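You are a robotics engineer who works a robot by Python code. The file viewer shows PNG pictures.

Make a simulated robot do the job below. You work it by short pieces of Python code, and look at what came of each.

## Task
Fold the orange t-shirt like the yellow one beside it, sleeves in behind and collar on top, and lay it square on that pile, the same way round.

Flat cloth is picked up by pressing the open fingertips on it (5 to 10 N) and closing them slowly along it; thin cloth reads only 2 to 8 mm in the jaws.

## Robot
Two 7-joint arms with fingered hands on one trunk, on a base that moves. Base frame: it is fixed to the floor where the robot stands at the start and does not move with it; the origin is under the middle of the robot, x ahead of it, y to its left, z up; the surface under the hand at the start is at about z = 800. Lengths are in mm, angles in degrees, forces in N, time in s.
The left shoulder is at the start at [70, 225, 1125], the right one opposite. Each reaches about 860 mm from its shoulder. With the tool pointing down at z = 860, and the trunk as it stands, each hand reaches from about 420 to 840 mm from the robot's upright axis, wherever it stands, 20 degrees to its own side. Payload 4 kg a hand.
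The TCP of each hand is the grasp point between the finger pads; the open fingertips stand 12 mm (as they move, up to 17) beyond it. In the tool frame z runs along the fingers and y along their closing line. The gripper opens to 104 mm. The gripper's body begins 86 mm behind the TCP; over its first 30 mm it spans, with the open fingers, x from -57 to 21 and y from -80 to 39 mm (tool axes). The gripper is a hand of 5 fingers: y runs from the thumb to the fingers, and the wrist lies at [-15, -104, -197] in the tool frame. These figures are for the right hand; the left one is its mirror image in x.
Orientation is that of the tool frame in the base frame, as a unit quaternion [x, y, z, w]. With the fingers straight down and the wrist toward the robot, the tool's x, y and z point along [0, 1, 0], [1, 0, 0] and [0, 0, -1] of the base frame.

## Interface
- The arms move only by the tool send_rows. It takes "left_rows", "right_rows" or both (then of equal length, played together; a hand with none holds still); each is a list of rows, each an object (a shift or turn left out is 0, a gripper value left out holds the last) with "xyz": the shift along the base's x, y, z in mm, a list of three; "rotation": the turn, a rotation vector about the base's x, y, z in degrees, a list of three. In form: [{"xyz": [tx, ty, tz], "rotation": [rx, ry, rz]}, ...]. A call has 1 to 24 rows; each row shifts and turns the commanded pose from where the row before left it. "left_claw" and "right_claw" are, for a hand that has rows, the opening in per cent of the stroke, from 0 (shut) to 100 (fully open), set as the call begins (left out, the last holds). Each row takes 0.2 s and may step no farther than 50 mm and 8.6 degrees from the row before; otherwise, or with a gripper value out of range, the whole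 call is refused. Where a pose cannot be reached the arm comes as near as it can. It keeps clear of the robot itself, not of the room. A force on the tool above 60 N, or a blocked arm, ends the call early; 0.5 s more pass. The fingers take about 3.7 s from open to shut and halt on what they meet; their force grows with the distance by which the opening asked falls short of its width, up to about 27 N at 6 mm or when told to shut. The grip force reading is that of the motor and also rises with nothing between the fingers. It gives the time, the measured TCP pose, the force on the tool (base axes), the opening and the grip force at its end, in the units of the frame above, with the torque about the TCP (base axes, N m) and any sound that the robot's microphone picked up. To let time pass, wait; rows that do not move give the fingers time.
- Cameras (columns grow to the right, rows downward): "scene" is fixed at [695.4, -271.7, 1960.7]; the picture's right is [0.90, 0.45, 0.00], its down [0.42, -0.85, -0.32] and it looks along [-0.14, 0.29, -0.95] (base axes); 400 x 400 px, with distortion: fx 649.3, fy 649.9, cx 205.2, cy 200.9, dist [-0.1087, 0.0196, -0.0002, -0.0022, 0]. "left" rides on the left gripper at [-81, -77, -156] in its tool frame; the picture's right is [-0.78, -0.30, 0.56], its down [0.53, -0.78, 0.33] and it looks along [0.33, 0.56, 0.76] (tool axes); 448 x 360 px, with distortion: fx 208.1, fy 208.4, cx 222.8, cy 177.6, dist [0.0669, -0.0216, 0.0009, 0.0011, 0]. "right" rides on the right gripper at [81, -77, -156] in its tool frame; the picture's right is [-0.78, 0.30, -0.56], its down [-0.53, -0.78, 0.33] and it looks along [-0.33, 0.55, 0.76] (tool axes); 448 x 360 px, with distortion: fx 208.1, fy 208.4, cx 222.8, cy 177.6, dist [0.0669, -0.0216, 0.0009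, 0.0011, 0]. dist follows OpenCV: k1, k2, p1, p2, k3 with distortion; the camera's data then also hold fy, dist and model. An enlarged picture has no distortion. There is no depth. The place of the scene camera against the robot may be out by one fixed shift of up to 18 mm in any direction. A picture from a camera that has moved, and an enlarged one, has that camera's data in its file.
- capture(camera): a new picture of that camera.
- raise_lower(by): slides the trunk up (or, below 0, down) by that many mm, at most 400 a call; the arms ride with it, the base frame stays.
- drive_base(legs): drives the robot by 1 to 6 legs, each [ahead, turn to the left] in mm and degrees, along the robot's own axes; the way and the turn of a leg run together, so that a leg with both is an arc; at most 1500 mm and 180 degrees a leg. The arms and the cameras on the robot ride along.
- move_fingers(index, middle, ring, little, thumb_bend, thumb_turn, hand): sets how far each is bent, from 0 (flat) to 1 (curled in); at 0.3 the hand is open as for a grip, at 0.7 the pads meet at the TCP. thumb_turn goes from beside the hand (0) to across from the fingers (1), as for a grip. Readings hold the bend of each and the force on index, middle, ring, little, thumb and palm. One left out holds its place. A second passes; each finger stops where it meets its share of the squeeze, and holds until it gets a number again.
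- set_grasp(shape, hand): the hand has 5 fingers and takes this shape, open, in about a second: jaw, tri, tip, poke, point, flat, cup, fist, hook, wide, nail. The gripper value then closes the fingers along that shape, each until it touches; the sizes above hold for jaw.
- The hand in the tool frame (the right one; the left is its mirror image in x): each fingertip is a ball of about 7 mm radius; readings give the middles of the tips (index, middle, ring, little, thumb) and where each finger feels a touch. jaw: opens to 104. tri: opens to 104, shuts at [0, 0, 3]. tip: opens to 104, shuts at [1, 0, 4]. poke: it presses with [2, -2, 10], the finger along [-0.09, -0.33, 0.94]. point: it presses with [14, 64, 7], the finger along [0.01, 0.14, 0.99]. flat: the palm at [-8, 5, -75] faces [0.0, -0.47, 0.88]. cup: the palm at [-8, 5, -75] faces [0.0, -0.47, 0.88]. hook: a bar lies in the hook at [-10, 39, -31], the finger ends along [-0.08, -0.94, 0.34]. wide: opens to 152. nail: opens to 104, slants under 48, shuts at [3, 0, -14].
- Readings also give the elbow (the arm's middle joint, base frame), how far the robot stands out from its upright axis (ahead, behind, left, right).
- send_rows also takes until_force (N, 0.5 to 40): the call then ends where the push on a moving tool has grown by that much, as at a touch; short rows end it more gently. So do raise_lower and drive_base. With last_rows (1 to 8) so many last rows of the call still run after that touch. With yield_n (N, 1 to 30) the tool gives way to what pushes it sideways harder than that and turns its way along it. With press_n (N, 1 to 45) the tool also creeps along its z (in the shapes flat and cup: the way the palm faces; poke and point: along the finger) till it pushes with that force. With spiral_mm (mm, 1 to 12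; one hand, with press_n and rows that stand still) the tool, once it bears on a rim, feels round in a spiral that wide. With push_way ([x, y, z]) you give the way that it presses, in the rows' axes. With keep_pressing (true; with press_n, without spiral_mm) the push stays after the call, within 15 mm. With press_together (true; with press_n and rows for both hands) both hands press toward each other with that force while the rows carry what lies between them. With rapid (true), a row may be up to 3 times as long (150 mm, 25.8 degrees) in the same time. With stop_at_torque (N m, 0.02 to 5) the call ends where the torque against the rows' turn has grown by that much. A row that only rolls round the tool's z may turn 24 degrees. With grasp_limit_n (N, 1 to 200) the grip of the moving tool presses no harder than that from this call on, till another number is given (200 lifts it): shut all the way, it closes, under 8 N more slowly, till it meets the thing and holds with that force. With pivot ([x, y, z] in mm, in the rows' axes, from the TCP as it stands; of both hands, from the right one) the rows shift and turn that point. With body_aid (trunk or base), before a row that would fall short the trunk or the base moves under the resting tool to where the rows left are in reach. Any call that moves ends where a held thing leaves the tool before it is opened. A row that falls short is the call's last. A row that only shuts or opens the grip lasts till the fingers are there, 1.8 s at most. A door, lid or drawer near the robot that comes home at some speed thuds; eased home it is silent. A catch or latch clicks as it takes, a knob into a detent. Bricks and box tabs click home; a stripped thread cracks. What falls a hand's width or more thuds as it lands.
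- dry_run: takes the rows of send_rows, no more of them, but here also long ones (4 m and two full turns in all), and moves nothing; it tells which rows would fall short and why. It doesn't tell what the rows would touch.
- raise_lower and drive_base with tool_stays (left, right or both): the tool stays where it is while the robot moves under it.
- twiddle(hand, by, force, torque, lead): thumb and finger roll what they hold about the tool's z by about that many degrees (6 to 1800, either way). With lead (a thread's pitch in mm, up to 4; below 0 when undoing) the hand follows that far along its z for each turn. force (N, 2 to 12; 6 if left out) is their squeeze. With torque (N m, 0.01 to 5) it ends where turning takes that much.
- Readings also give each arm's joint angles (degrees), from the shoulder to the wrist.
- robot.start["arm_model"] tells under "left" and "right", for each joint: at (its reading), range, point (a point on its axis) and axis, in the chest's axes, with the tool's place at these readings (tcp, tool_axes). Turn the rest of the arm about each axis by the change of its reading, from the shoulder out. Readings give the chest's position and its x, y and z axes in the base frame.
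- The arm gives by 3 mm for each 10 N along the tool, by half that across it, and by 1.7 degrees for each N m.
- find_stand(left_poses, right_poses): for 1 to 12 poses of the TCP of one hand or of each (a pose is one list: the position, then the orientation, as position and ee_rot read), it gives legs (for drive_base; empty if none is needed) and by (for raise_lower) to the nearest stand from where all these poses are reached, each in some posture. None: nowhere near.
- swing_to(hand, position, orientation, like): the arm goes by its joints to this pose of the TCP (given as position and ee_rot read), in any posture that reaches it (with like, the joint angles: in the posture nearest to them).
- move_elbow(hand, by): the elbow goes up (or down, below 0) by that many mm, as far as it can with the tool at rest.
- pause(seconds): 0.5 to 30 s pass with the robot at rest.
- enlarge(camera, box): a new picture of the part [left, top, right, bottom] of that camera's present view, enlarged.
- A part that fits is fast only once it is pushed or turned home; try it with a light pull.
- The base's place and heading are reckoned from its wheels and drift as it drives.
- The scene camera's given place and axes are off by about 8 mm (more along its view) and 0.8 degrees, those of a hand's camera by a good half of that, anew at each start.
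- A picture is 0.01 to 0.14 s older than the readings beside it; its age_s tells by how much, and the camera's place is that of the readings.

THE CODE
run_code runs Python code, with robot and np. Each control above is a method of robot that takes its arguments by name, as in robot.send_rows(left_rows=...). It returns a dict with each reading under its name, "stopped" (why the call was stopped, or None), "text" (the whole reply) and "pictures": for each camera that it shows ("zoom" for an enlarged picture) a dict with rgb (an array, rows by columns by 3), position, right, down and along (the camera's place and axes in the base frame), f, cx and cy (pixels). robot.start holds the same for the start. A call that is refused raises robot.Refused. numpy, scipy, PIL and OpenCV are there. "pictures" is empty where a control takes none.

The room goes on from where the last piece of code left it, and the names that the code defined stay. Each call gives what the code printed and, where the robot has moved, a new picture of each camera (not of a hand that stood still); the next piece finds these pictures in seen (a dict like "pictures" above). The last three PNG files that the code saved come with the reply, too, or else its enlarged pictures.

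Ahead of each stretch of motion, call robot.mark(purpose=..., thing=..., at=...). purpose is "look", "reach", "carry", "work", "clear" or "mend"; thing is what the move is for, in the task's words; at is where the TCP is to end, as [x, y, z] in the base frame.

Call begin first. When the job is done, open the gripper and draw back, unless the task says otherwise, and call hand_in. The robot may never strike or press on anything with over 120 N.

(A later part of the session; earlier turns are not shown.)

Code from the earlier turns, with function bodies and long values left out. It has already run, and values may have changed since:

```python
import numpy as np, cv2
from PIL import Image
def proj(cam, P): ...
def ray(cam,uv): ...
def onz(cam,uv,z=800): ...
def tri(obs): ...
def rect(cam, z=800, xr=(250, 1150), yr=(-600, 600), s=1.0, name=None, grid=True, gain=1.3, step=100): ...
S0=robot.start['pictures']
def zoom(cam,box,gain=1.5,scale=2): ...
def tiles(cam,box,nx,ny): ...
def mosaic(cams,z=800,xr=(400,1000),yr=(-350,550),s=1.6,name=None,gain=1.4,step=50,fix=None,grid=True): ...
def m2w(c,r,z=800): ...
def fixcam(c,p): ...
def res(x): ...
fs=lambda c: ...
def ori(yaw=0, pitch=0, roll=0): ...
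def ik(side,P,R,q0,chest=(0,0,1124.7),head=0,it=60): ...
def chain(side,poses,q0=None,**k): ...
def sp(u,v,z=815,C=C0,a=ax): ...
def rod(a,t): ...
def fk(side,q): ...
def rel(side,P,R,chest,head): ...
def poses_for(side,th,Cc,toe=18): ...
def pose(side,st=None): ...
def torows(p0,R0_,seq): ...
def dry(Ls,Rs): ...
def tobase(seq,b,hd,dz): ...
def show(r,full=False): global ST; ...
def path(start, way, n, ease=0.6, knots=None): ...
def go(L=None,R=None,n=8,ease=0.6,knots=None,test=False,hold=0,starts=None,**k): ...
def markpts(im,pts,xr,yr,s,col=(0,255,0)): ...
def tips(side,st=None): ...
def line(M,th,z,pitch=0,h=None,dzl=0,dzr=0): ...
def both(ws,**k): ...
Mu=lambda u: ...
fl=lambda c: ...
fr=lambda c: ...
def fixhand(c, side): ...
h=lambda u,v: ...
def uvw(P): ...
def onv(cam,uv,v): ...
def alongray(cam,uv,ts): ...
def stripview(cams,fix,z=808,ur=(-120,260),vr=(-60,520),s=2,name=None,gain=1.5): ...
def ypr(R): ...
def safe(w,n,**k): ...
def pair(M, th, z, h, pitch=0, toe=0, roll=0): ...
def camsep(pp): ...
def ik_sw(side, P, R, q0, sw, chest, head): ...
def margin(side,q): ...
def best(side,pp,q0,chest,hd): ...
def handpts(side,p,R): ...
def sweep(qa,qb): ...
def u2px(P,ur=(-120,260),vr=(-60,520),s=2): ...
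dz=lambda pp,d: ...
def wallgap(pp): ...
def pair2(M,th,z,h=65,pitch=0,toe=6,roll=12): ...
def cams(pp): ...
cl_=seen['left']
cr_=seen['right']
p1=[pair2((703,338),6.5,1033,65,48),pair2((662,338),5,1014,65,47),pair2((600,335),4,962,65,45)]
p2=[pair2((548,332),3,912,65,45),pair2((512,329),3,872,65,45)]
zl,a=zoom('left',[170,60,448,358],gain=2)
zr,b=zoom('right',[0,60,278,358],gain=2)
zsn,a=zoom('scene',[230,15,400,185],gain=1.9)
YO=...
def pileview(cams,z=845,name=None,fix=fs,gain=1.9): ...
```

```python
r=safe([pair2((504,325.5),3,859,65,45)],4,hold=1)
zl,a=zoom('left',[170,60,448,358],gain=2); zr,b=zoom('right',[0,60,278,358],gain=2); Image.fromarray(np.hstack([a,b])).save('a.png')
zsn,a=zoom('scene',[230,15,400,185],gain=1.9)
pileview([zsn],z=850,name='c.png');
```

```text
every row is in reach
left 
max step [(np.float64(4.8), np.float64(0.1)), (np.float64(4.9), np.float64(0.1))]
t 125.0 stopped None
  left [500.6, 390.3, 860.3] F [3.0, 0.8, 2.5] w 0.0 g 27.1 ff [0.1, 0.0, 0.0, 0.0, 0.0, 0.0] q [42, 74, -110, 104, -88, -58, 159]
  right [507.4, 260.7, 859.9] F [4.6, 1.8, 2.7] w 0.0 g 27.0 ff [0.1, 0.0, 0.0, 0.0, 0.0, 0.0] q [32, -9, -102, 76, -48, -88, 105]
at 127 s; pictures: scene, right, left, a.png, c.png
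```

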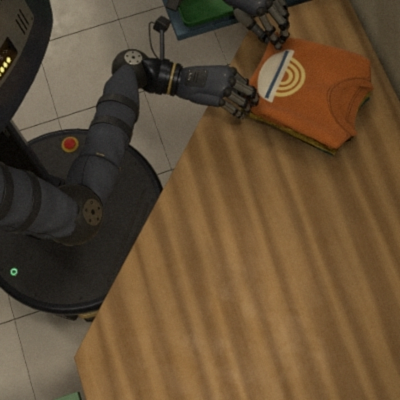

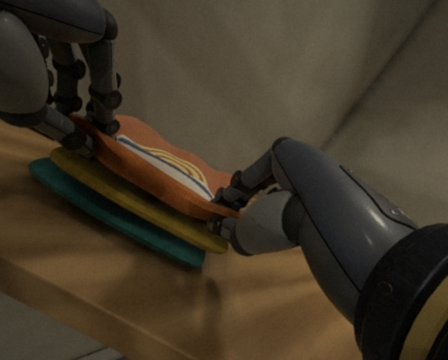

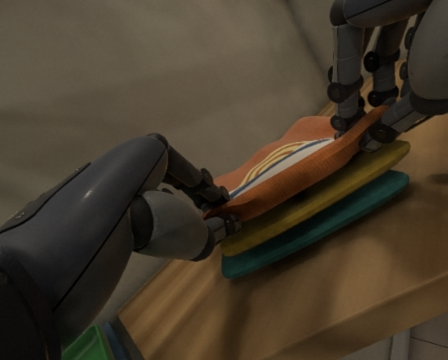

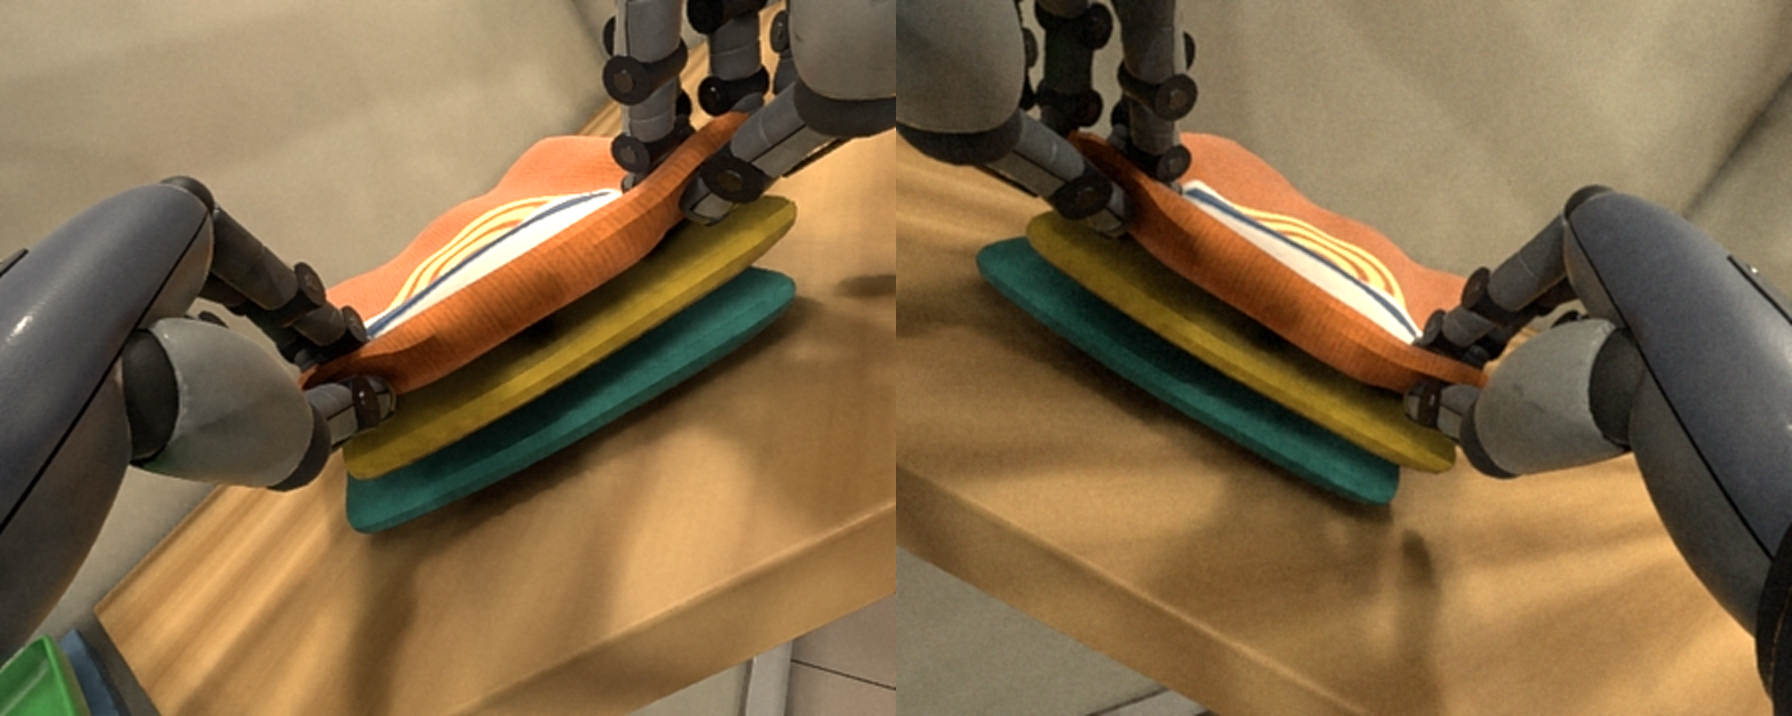

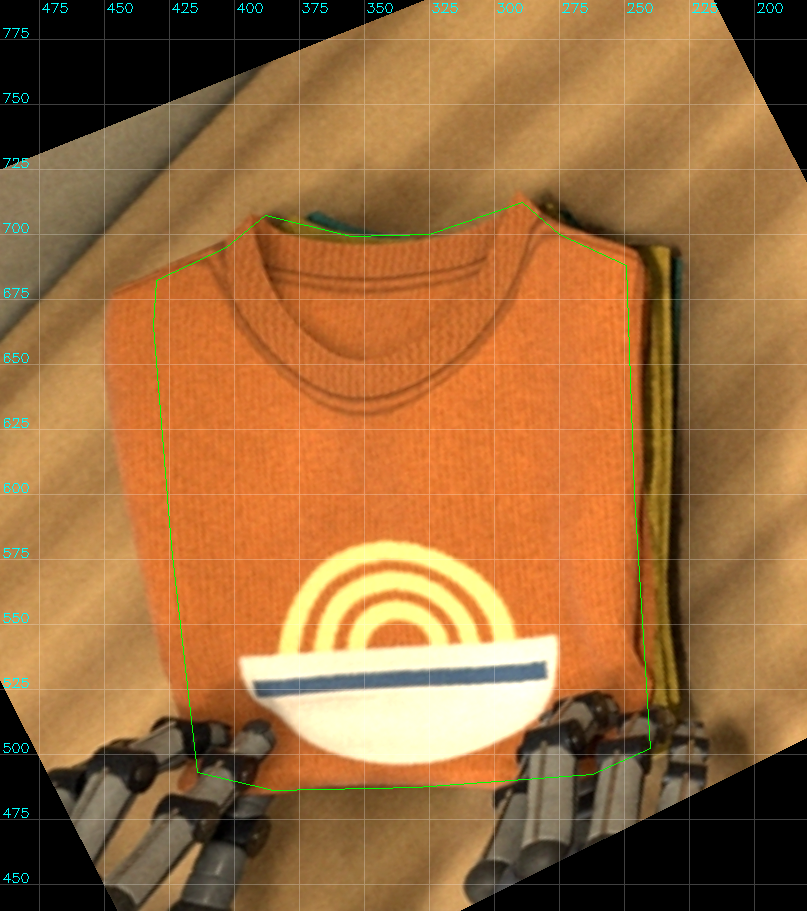

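```python
w1=[pair2((504,325.5),3,869,65,45)]
w2=[pair2((468,323.5),3,895,68,42),pair2((450,322),3,985,95,20,6,10)]
robot.mark(purpose='clear',thing='orange t-shirt on the pile',at=[float(v) for v in w2[-1][0][0]])
t=both(w1+w2,n=14,test=True)
if 'every row' in t['text']:
    both(w1,n=4,left_claw=24,right_claw=24)
    r=both(w2,n=10,left_claw=40,right_claw=40,knots=[0,0.4,1])
    zl,a=zoom('left',[130,20,448,358],gain=2); zr,b=zoom('right',[0,20,318,358],gain=2); Image.fromarray(np.hstack([a,b])).save('a.png')
    zsn,a=zoom('scene',[230,15,400,185],gain=1.9); Image.fromarray(a).save('b.png')
    pileview([zsn],z=850,name='c.png');
```

```text
every row is in reach
left 
max step [(np.float64(16.4), np.float64(2.9)), (np.float64(16.6), np.float64(2.9))]
t 129.4 stopped None
  left [500.2, 390.9, 868.0] F [1.0, -0.3, -1.0] w 26.3 g 0.1 ff [0.0, 0.1, 0.0, 0.1, 0.0, 0.0] q [42, 76, -110, 105, -89, -56, 159]
  right [507.2, 261.0, 868.5] F [1.3, 1.4, 1.1] w 26.5 g 0.0 ff [0.0, 0.0, 0.0, 0.1, 0.1, 0.0] q [31, -9, -100, 77, -49, -87, 103]
t 131.9 stopped None
  left [444.5, 416.3, 985.2] F [0.7, -1.8, -2.2] w 40.6 g 0.0 ff [0.0, 0.1, 0.0, 0.0, 0.0, 0.0] q [44, 107, -88, 132, -46, -13, 132]
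  right [455.1, 226.0, 985.3] F [0.9, -0.1, -1.3] w 41.0 g 0.0 ff [0.0, 0.1, 0.0, 0.0, 0.0, 0.0] q [31, -9, -84, 110, -27, -106, 75]
at 132 s; pictures: scene, right, left, a.png, b.png, c.png
```

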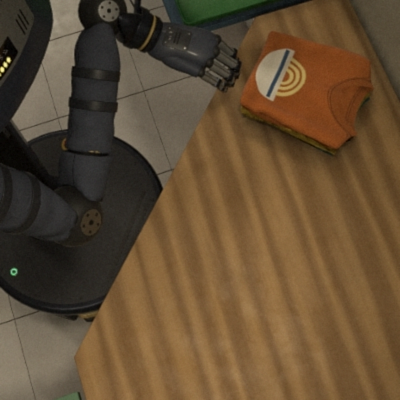

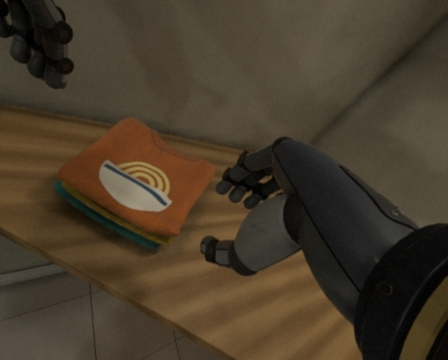

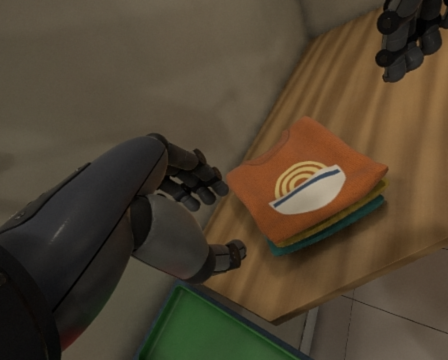

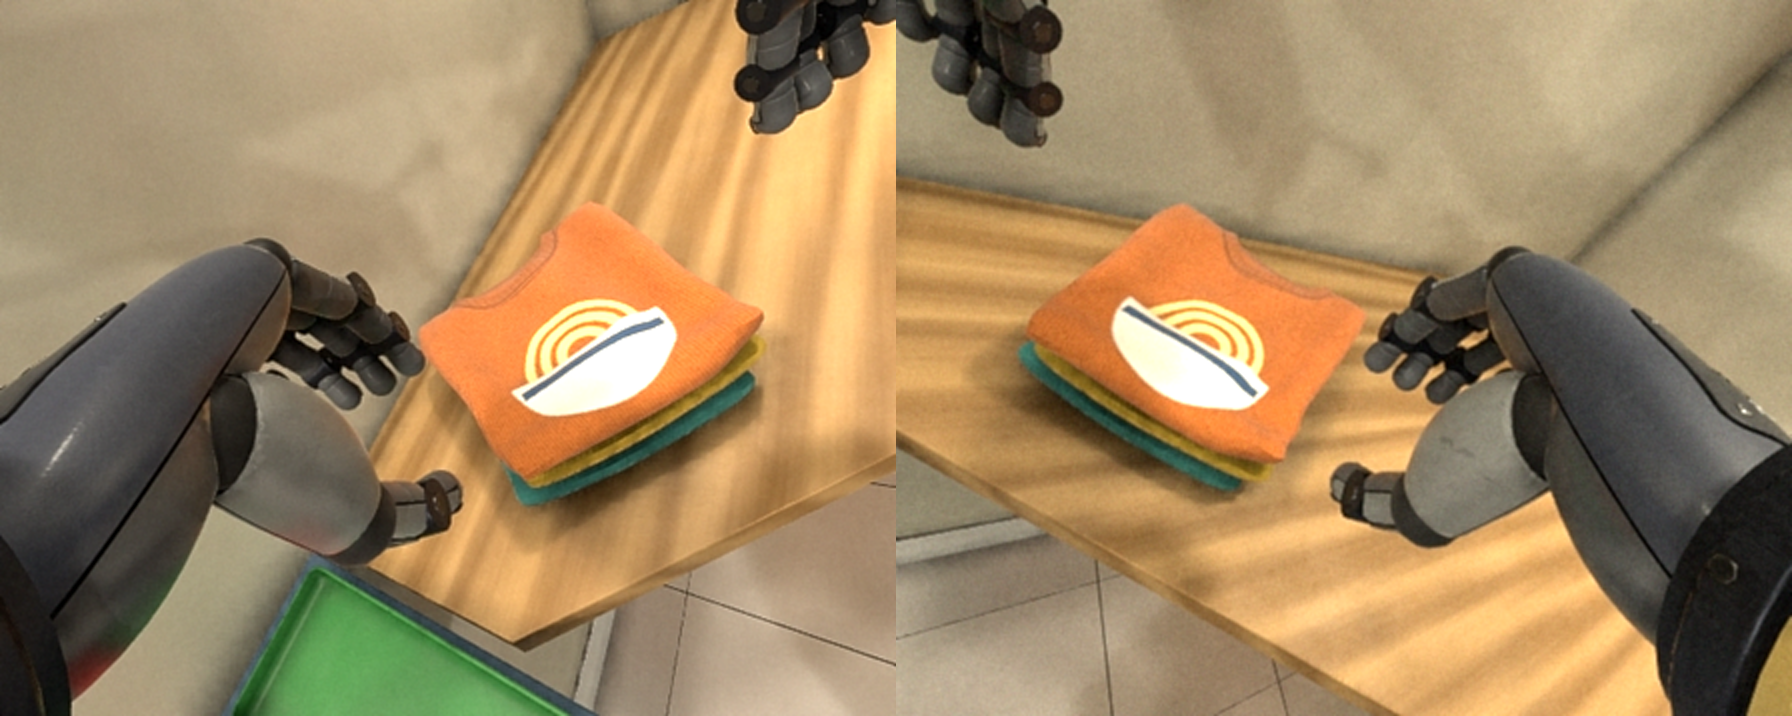

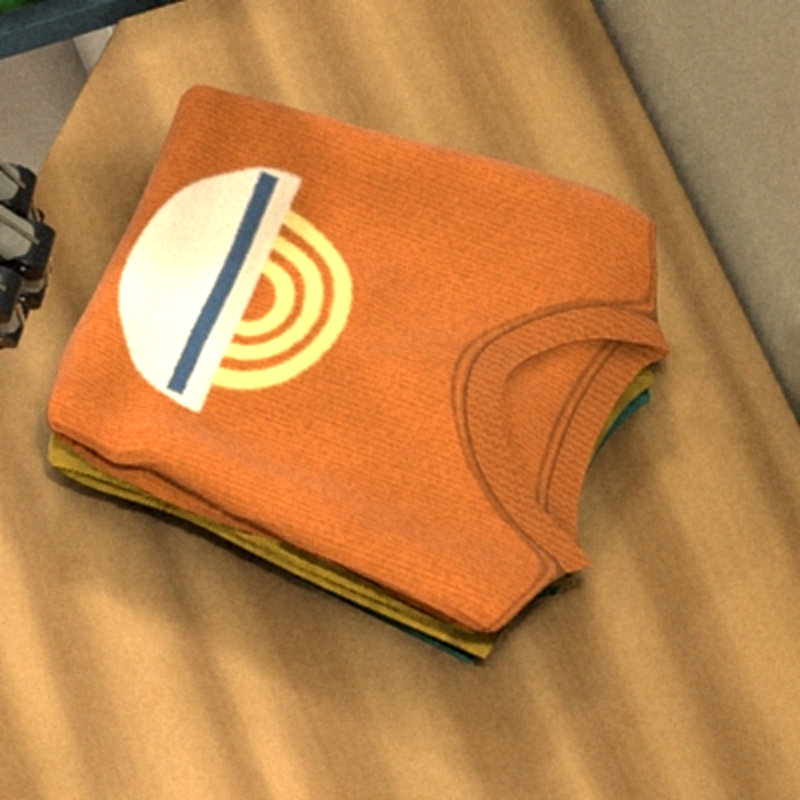

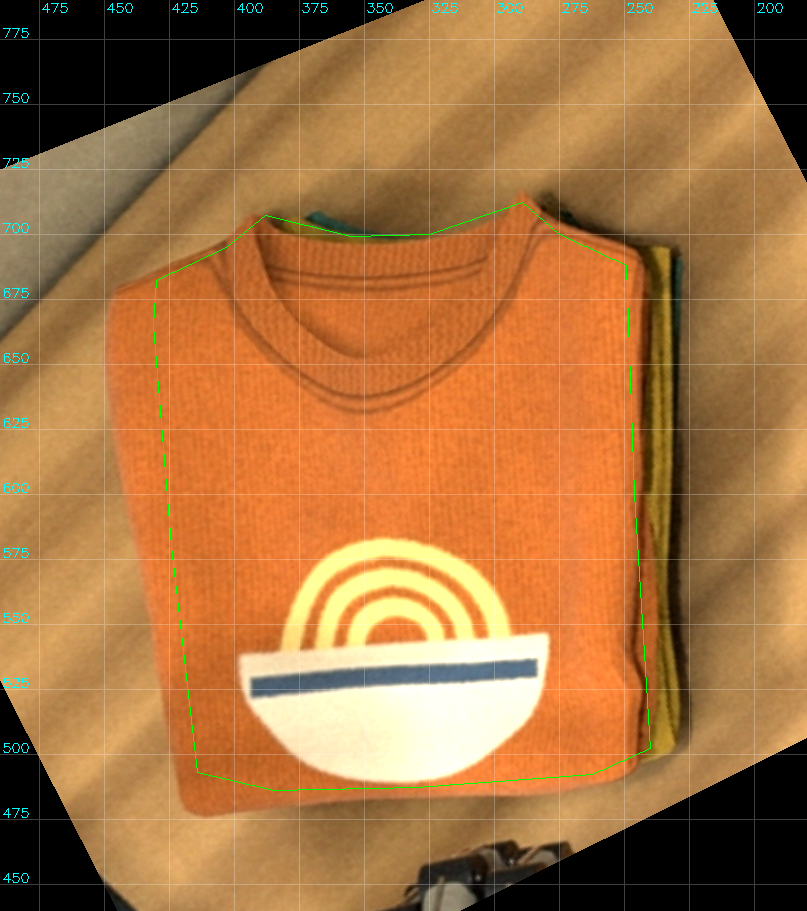

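```python
zl,a=zoom('left',[215,105,405,260],gain=1.7); zr,b=zoom('right',[40,105,230,260],gain=1.7); Image.fromarray(np.hstack([a,b])).save('a.png')
zs4,a=zoom('scene',[235,85,355,165],gain=2); Image.fromarray(a).save('b.png')
print(a.shape)
```

```text
(800, 800, 3)
at 132 s; pictures: a.png, b.png
```

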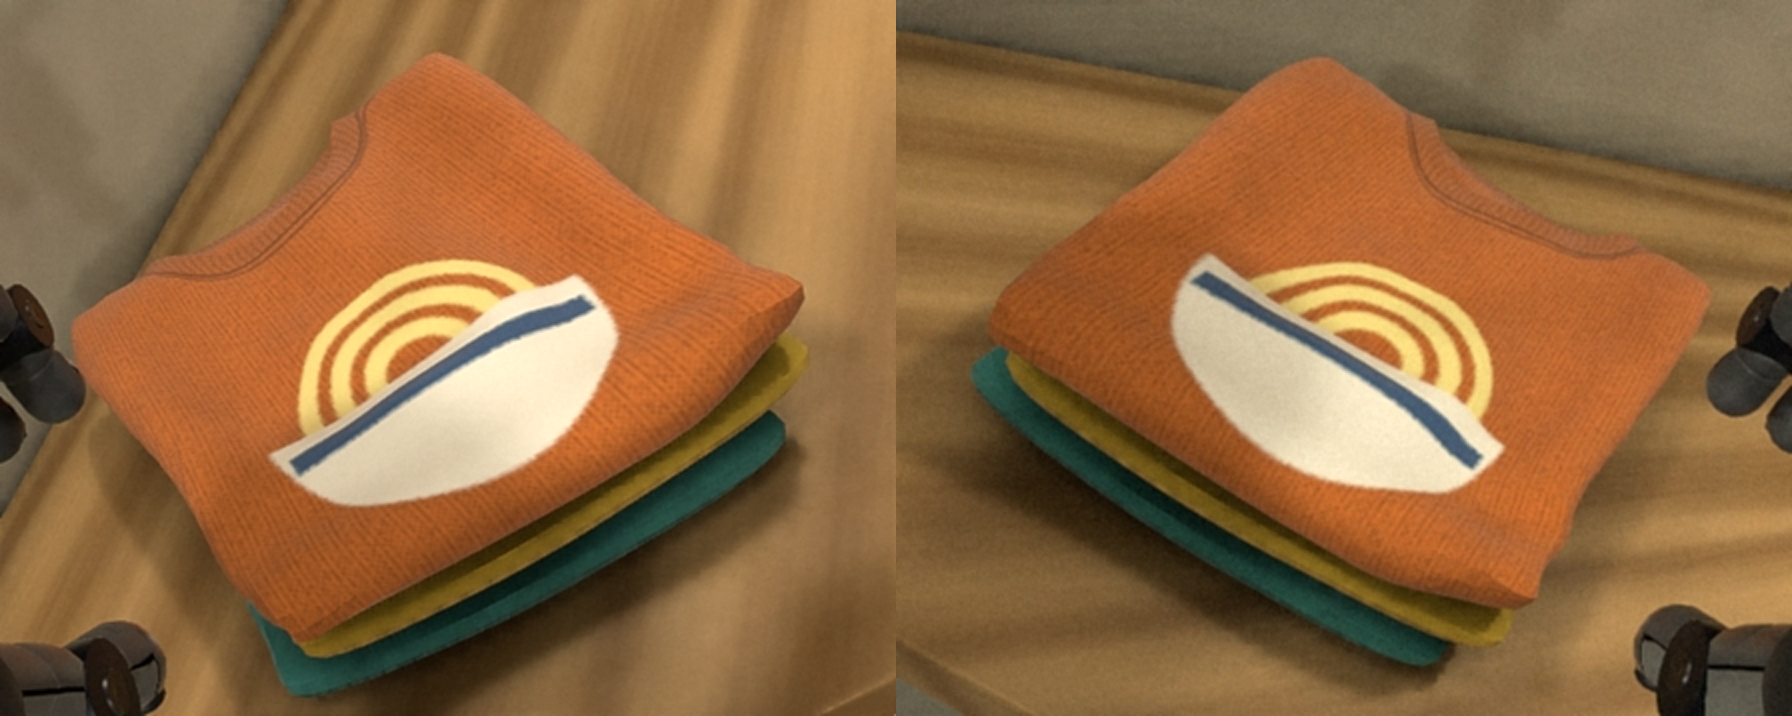

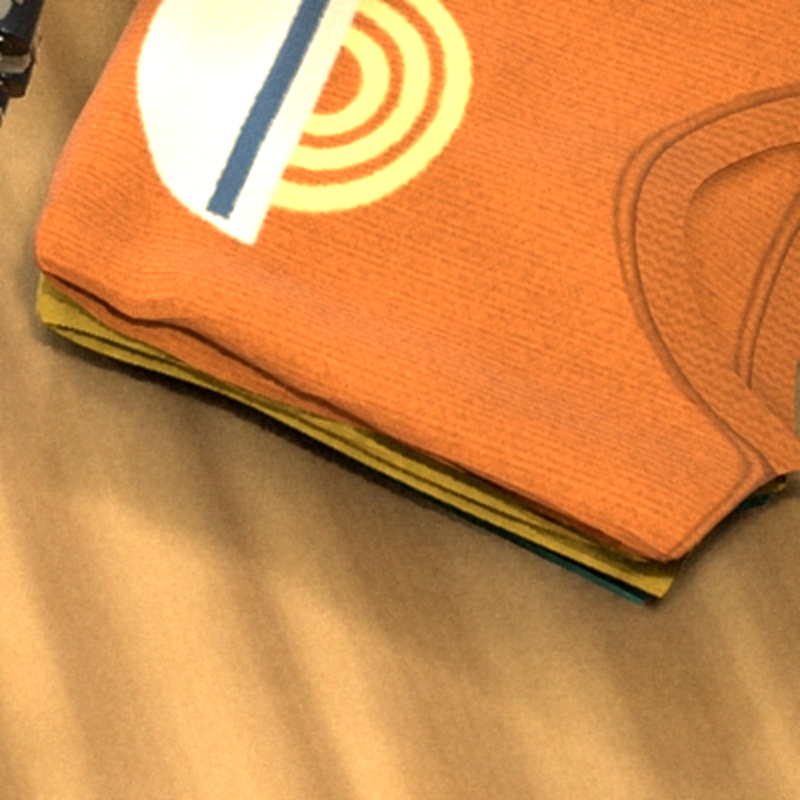

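```python
pts=dict(printL=((269,455),(1208,253),(301,176)),printR=((578,276),(1504,447),(200,412)),foldL=((300,640),(992,315),(195,87)),foldR=((803,292),(1535,597),(50,428)),
 shL=((74,325),(1325,58),(655,222)),shR=((440,53),(1710,290),(492,632)),collarR=((332,124),(1642,245),(590,568)))
for n,(a,b,c) in pts.items():
    P,e=tri([(fl(zl),h(*a)),(fr(zr),h(b[0]-896,b[1])),(fs(zsn),h(*c))]); print(n,P.round(),np.abs(e).max())
for n,(a,b) in dict(yelL=((303,652),(1008,358)),yelR=((808,350),(1508,635)),tealL=((290,690),(974,372)),tealR=((785,425),(1445,655))).items():
    P,e=tri([(fl(zl),h(*a)),(fr(zr),h(b[0]-896,b[1]))]); print(n,P.round(),np.abs(e).max())
d=np.abs(seen['scene']['rgb'].astype(int)-S0['scene']['rgb'].astype(int)).sum(2)
Image.fromarray(cv2.resize(np.hstack([S0['scene']['rgb'],seen['scene']['rgb']]),None,fx=2,fy=2)).save('a.png')
```

```text
printL [541. 386. 870.] 1.4
printR [549. 273. 863.] 0.8
foldL [482. 405. 865.] 4.9
foldR [500. 238. 867.] 3.1
shL [679. 438. 861.] 0.9
shR [694. 240. 868.] 3.3
collarR [717. 285. 853.] 4.3
yelL [497. 410. 830.] 0.4
yelR [506. 236. 836.] 2.6
tealL [501. 423. 809.] 0.2
tealR [502. 249. 814.] 2.5
at 132 s; pictures: a.png
```

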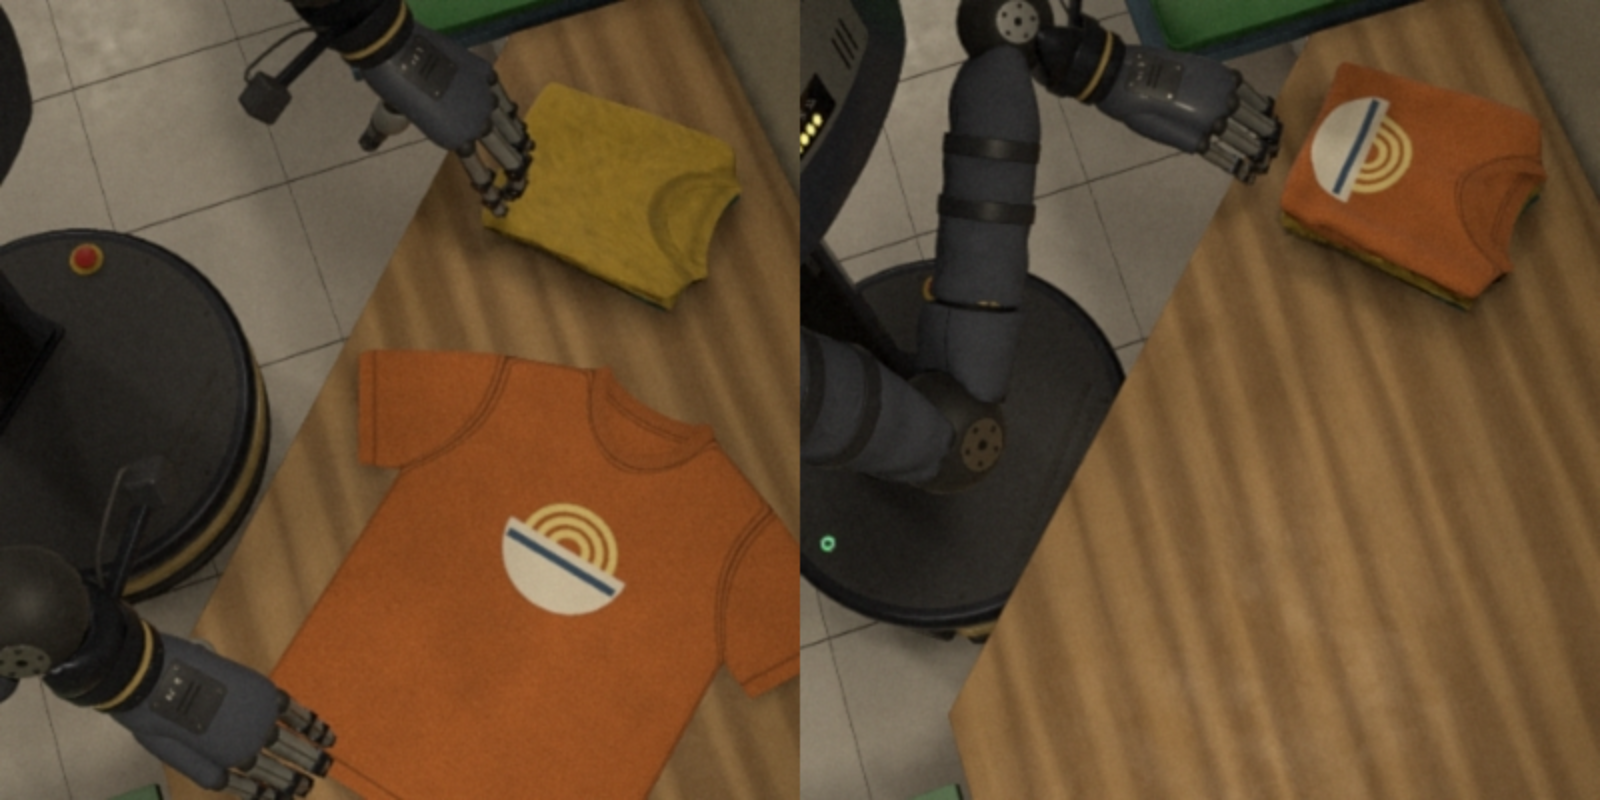

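Request:
hand_in()

```text
Handed in.
```

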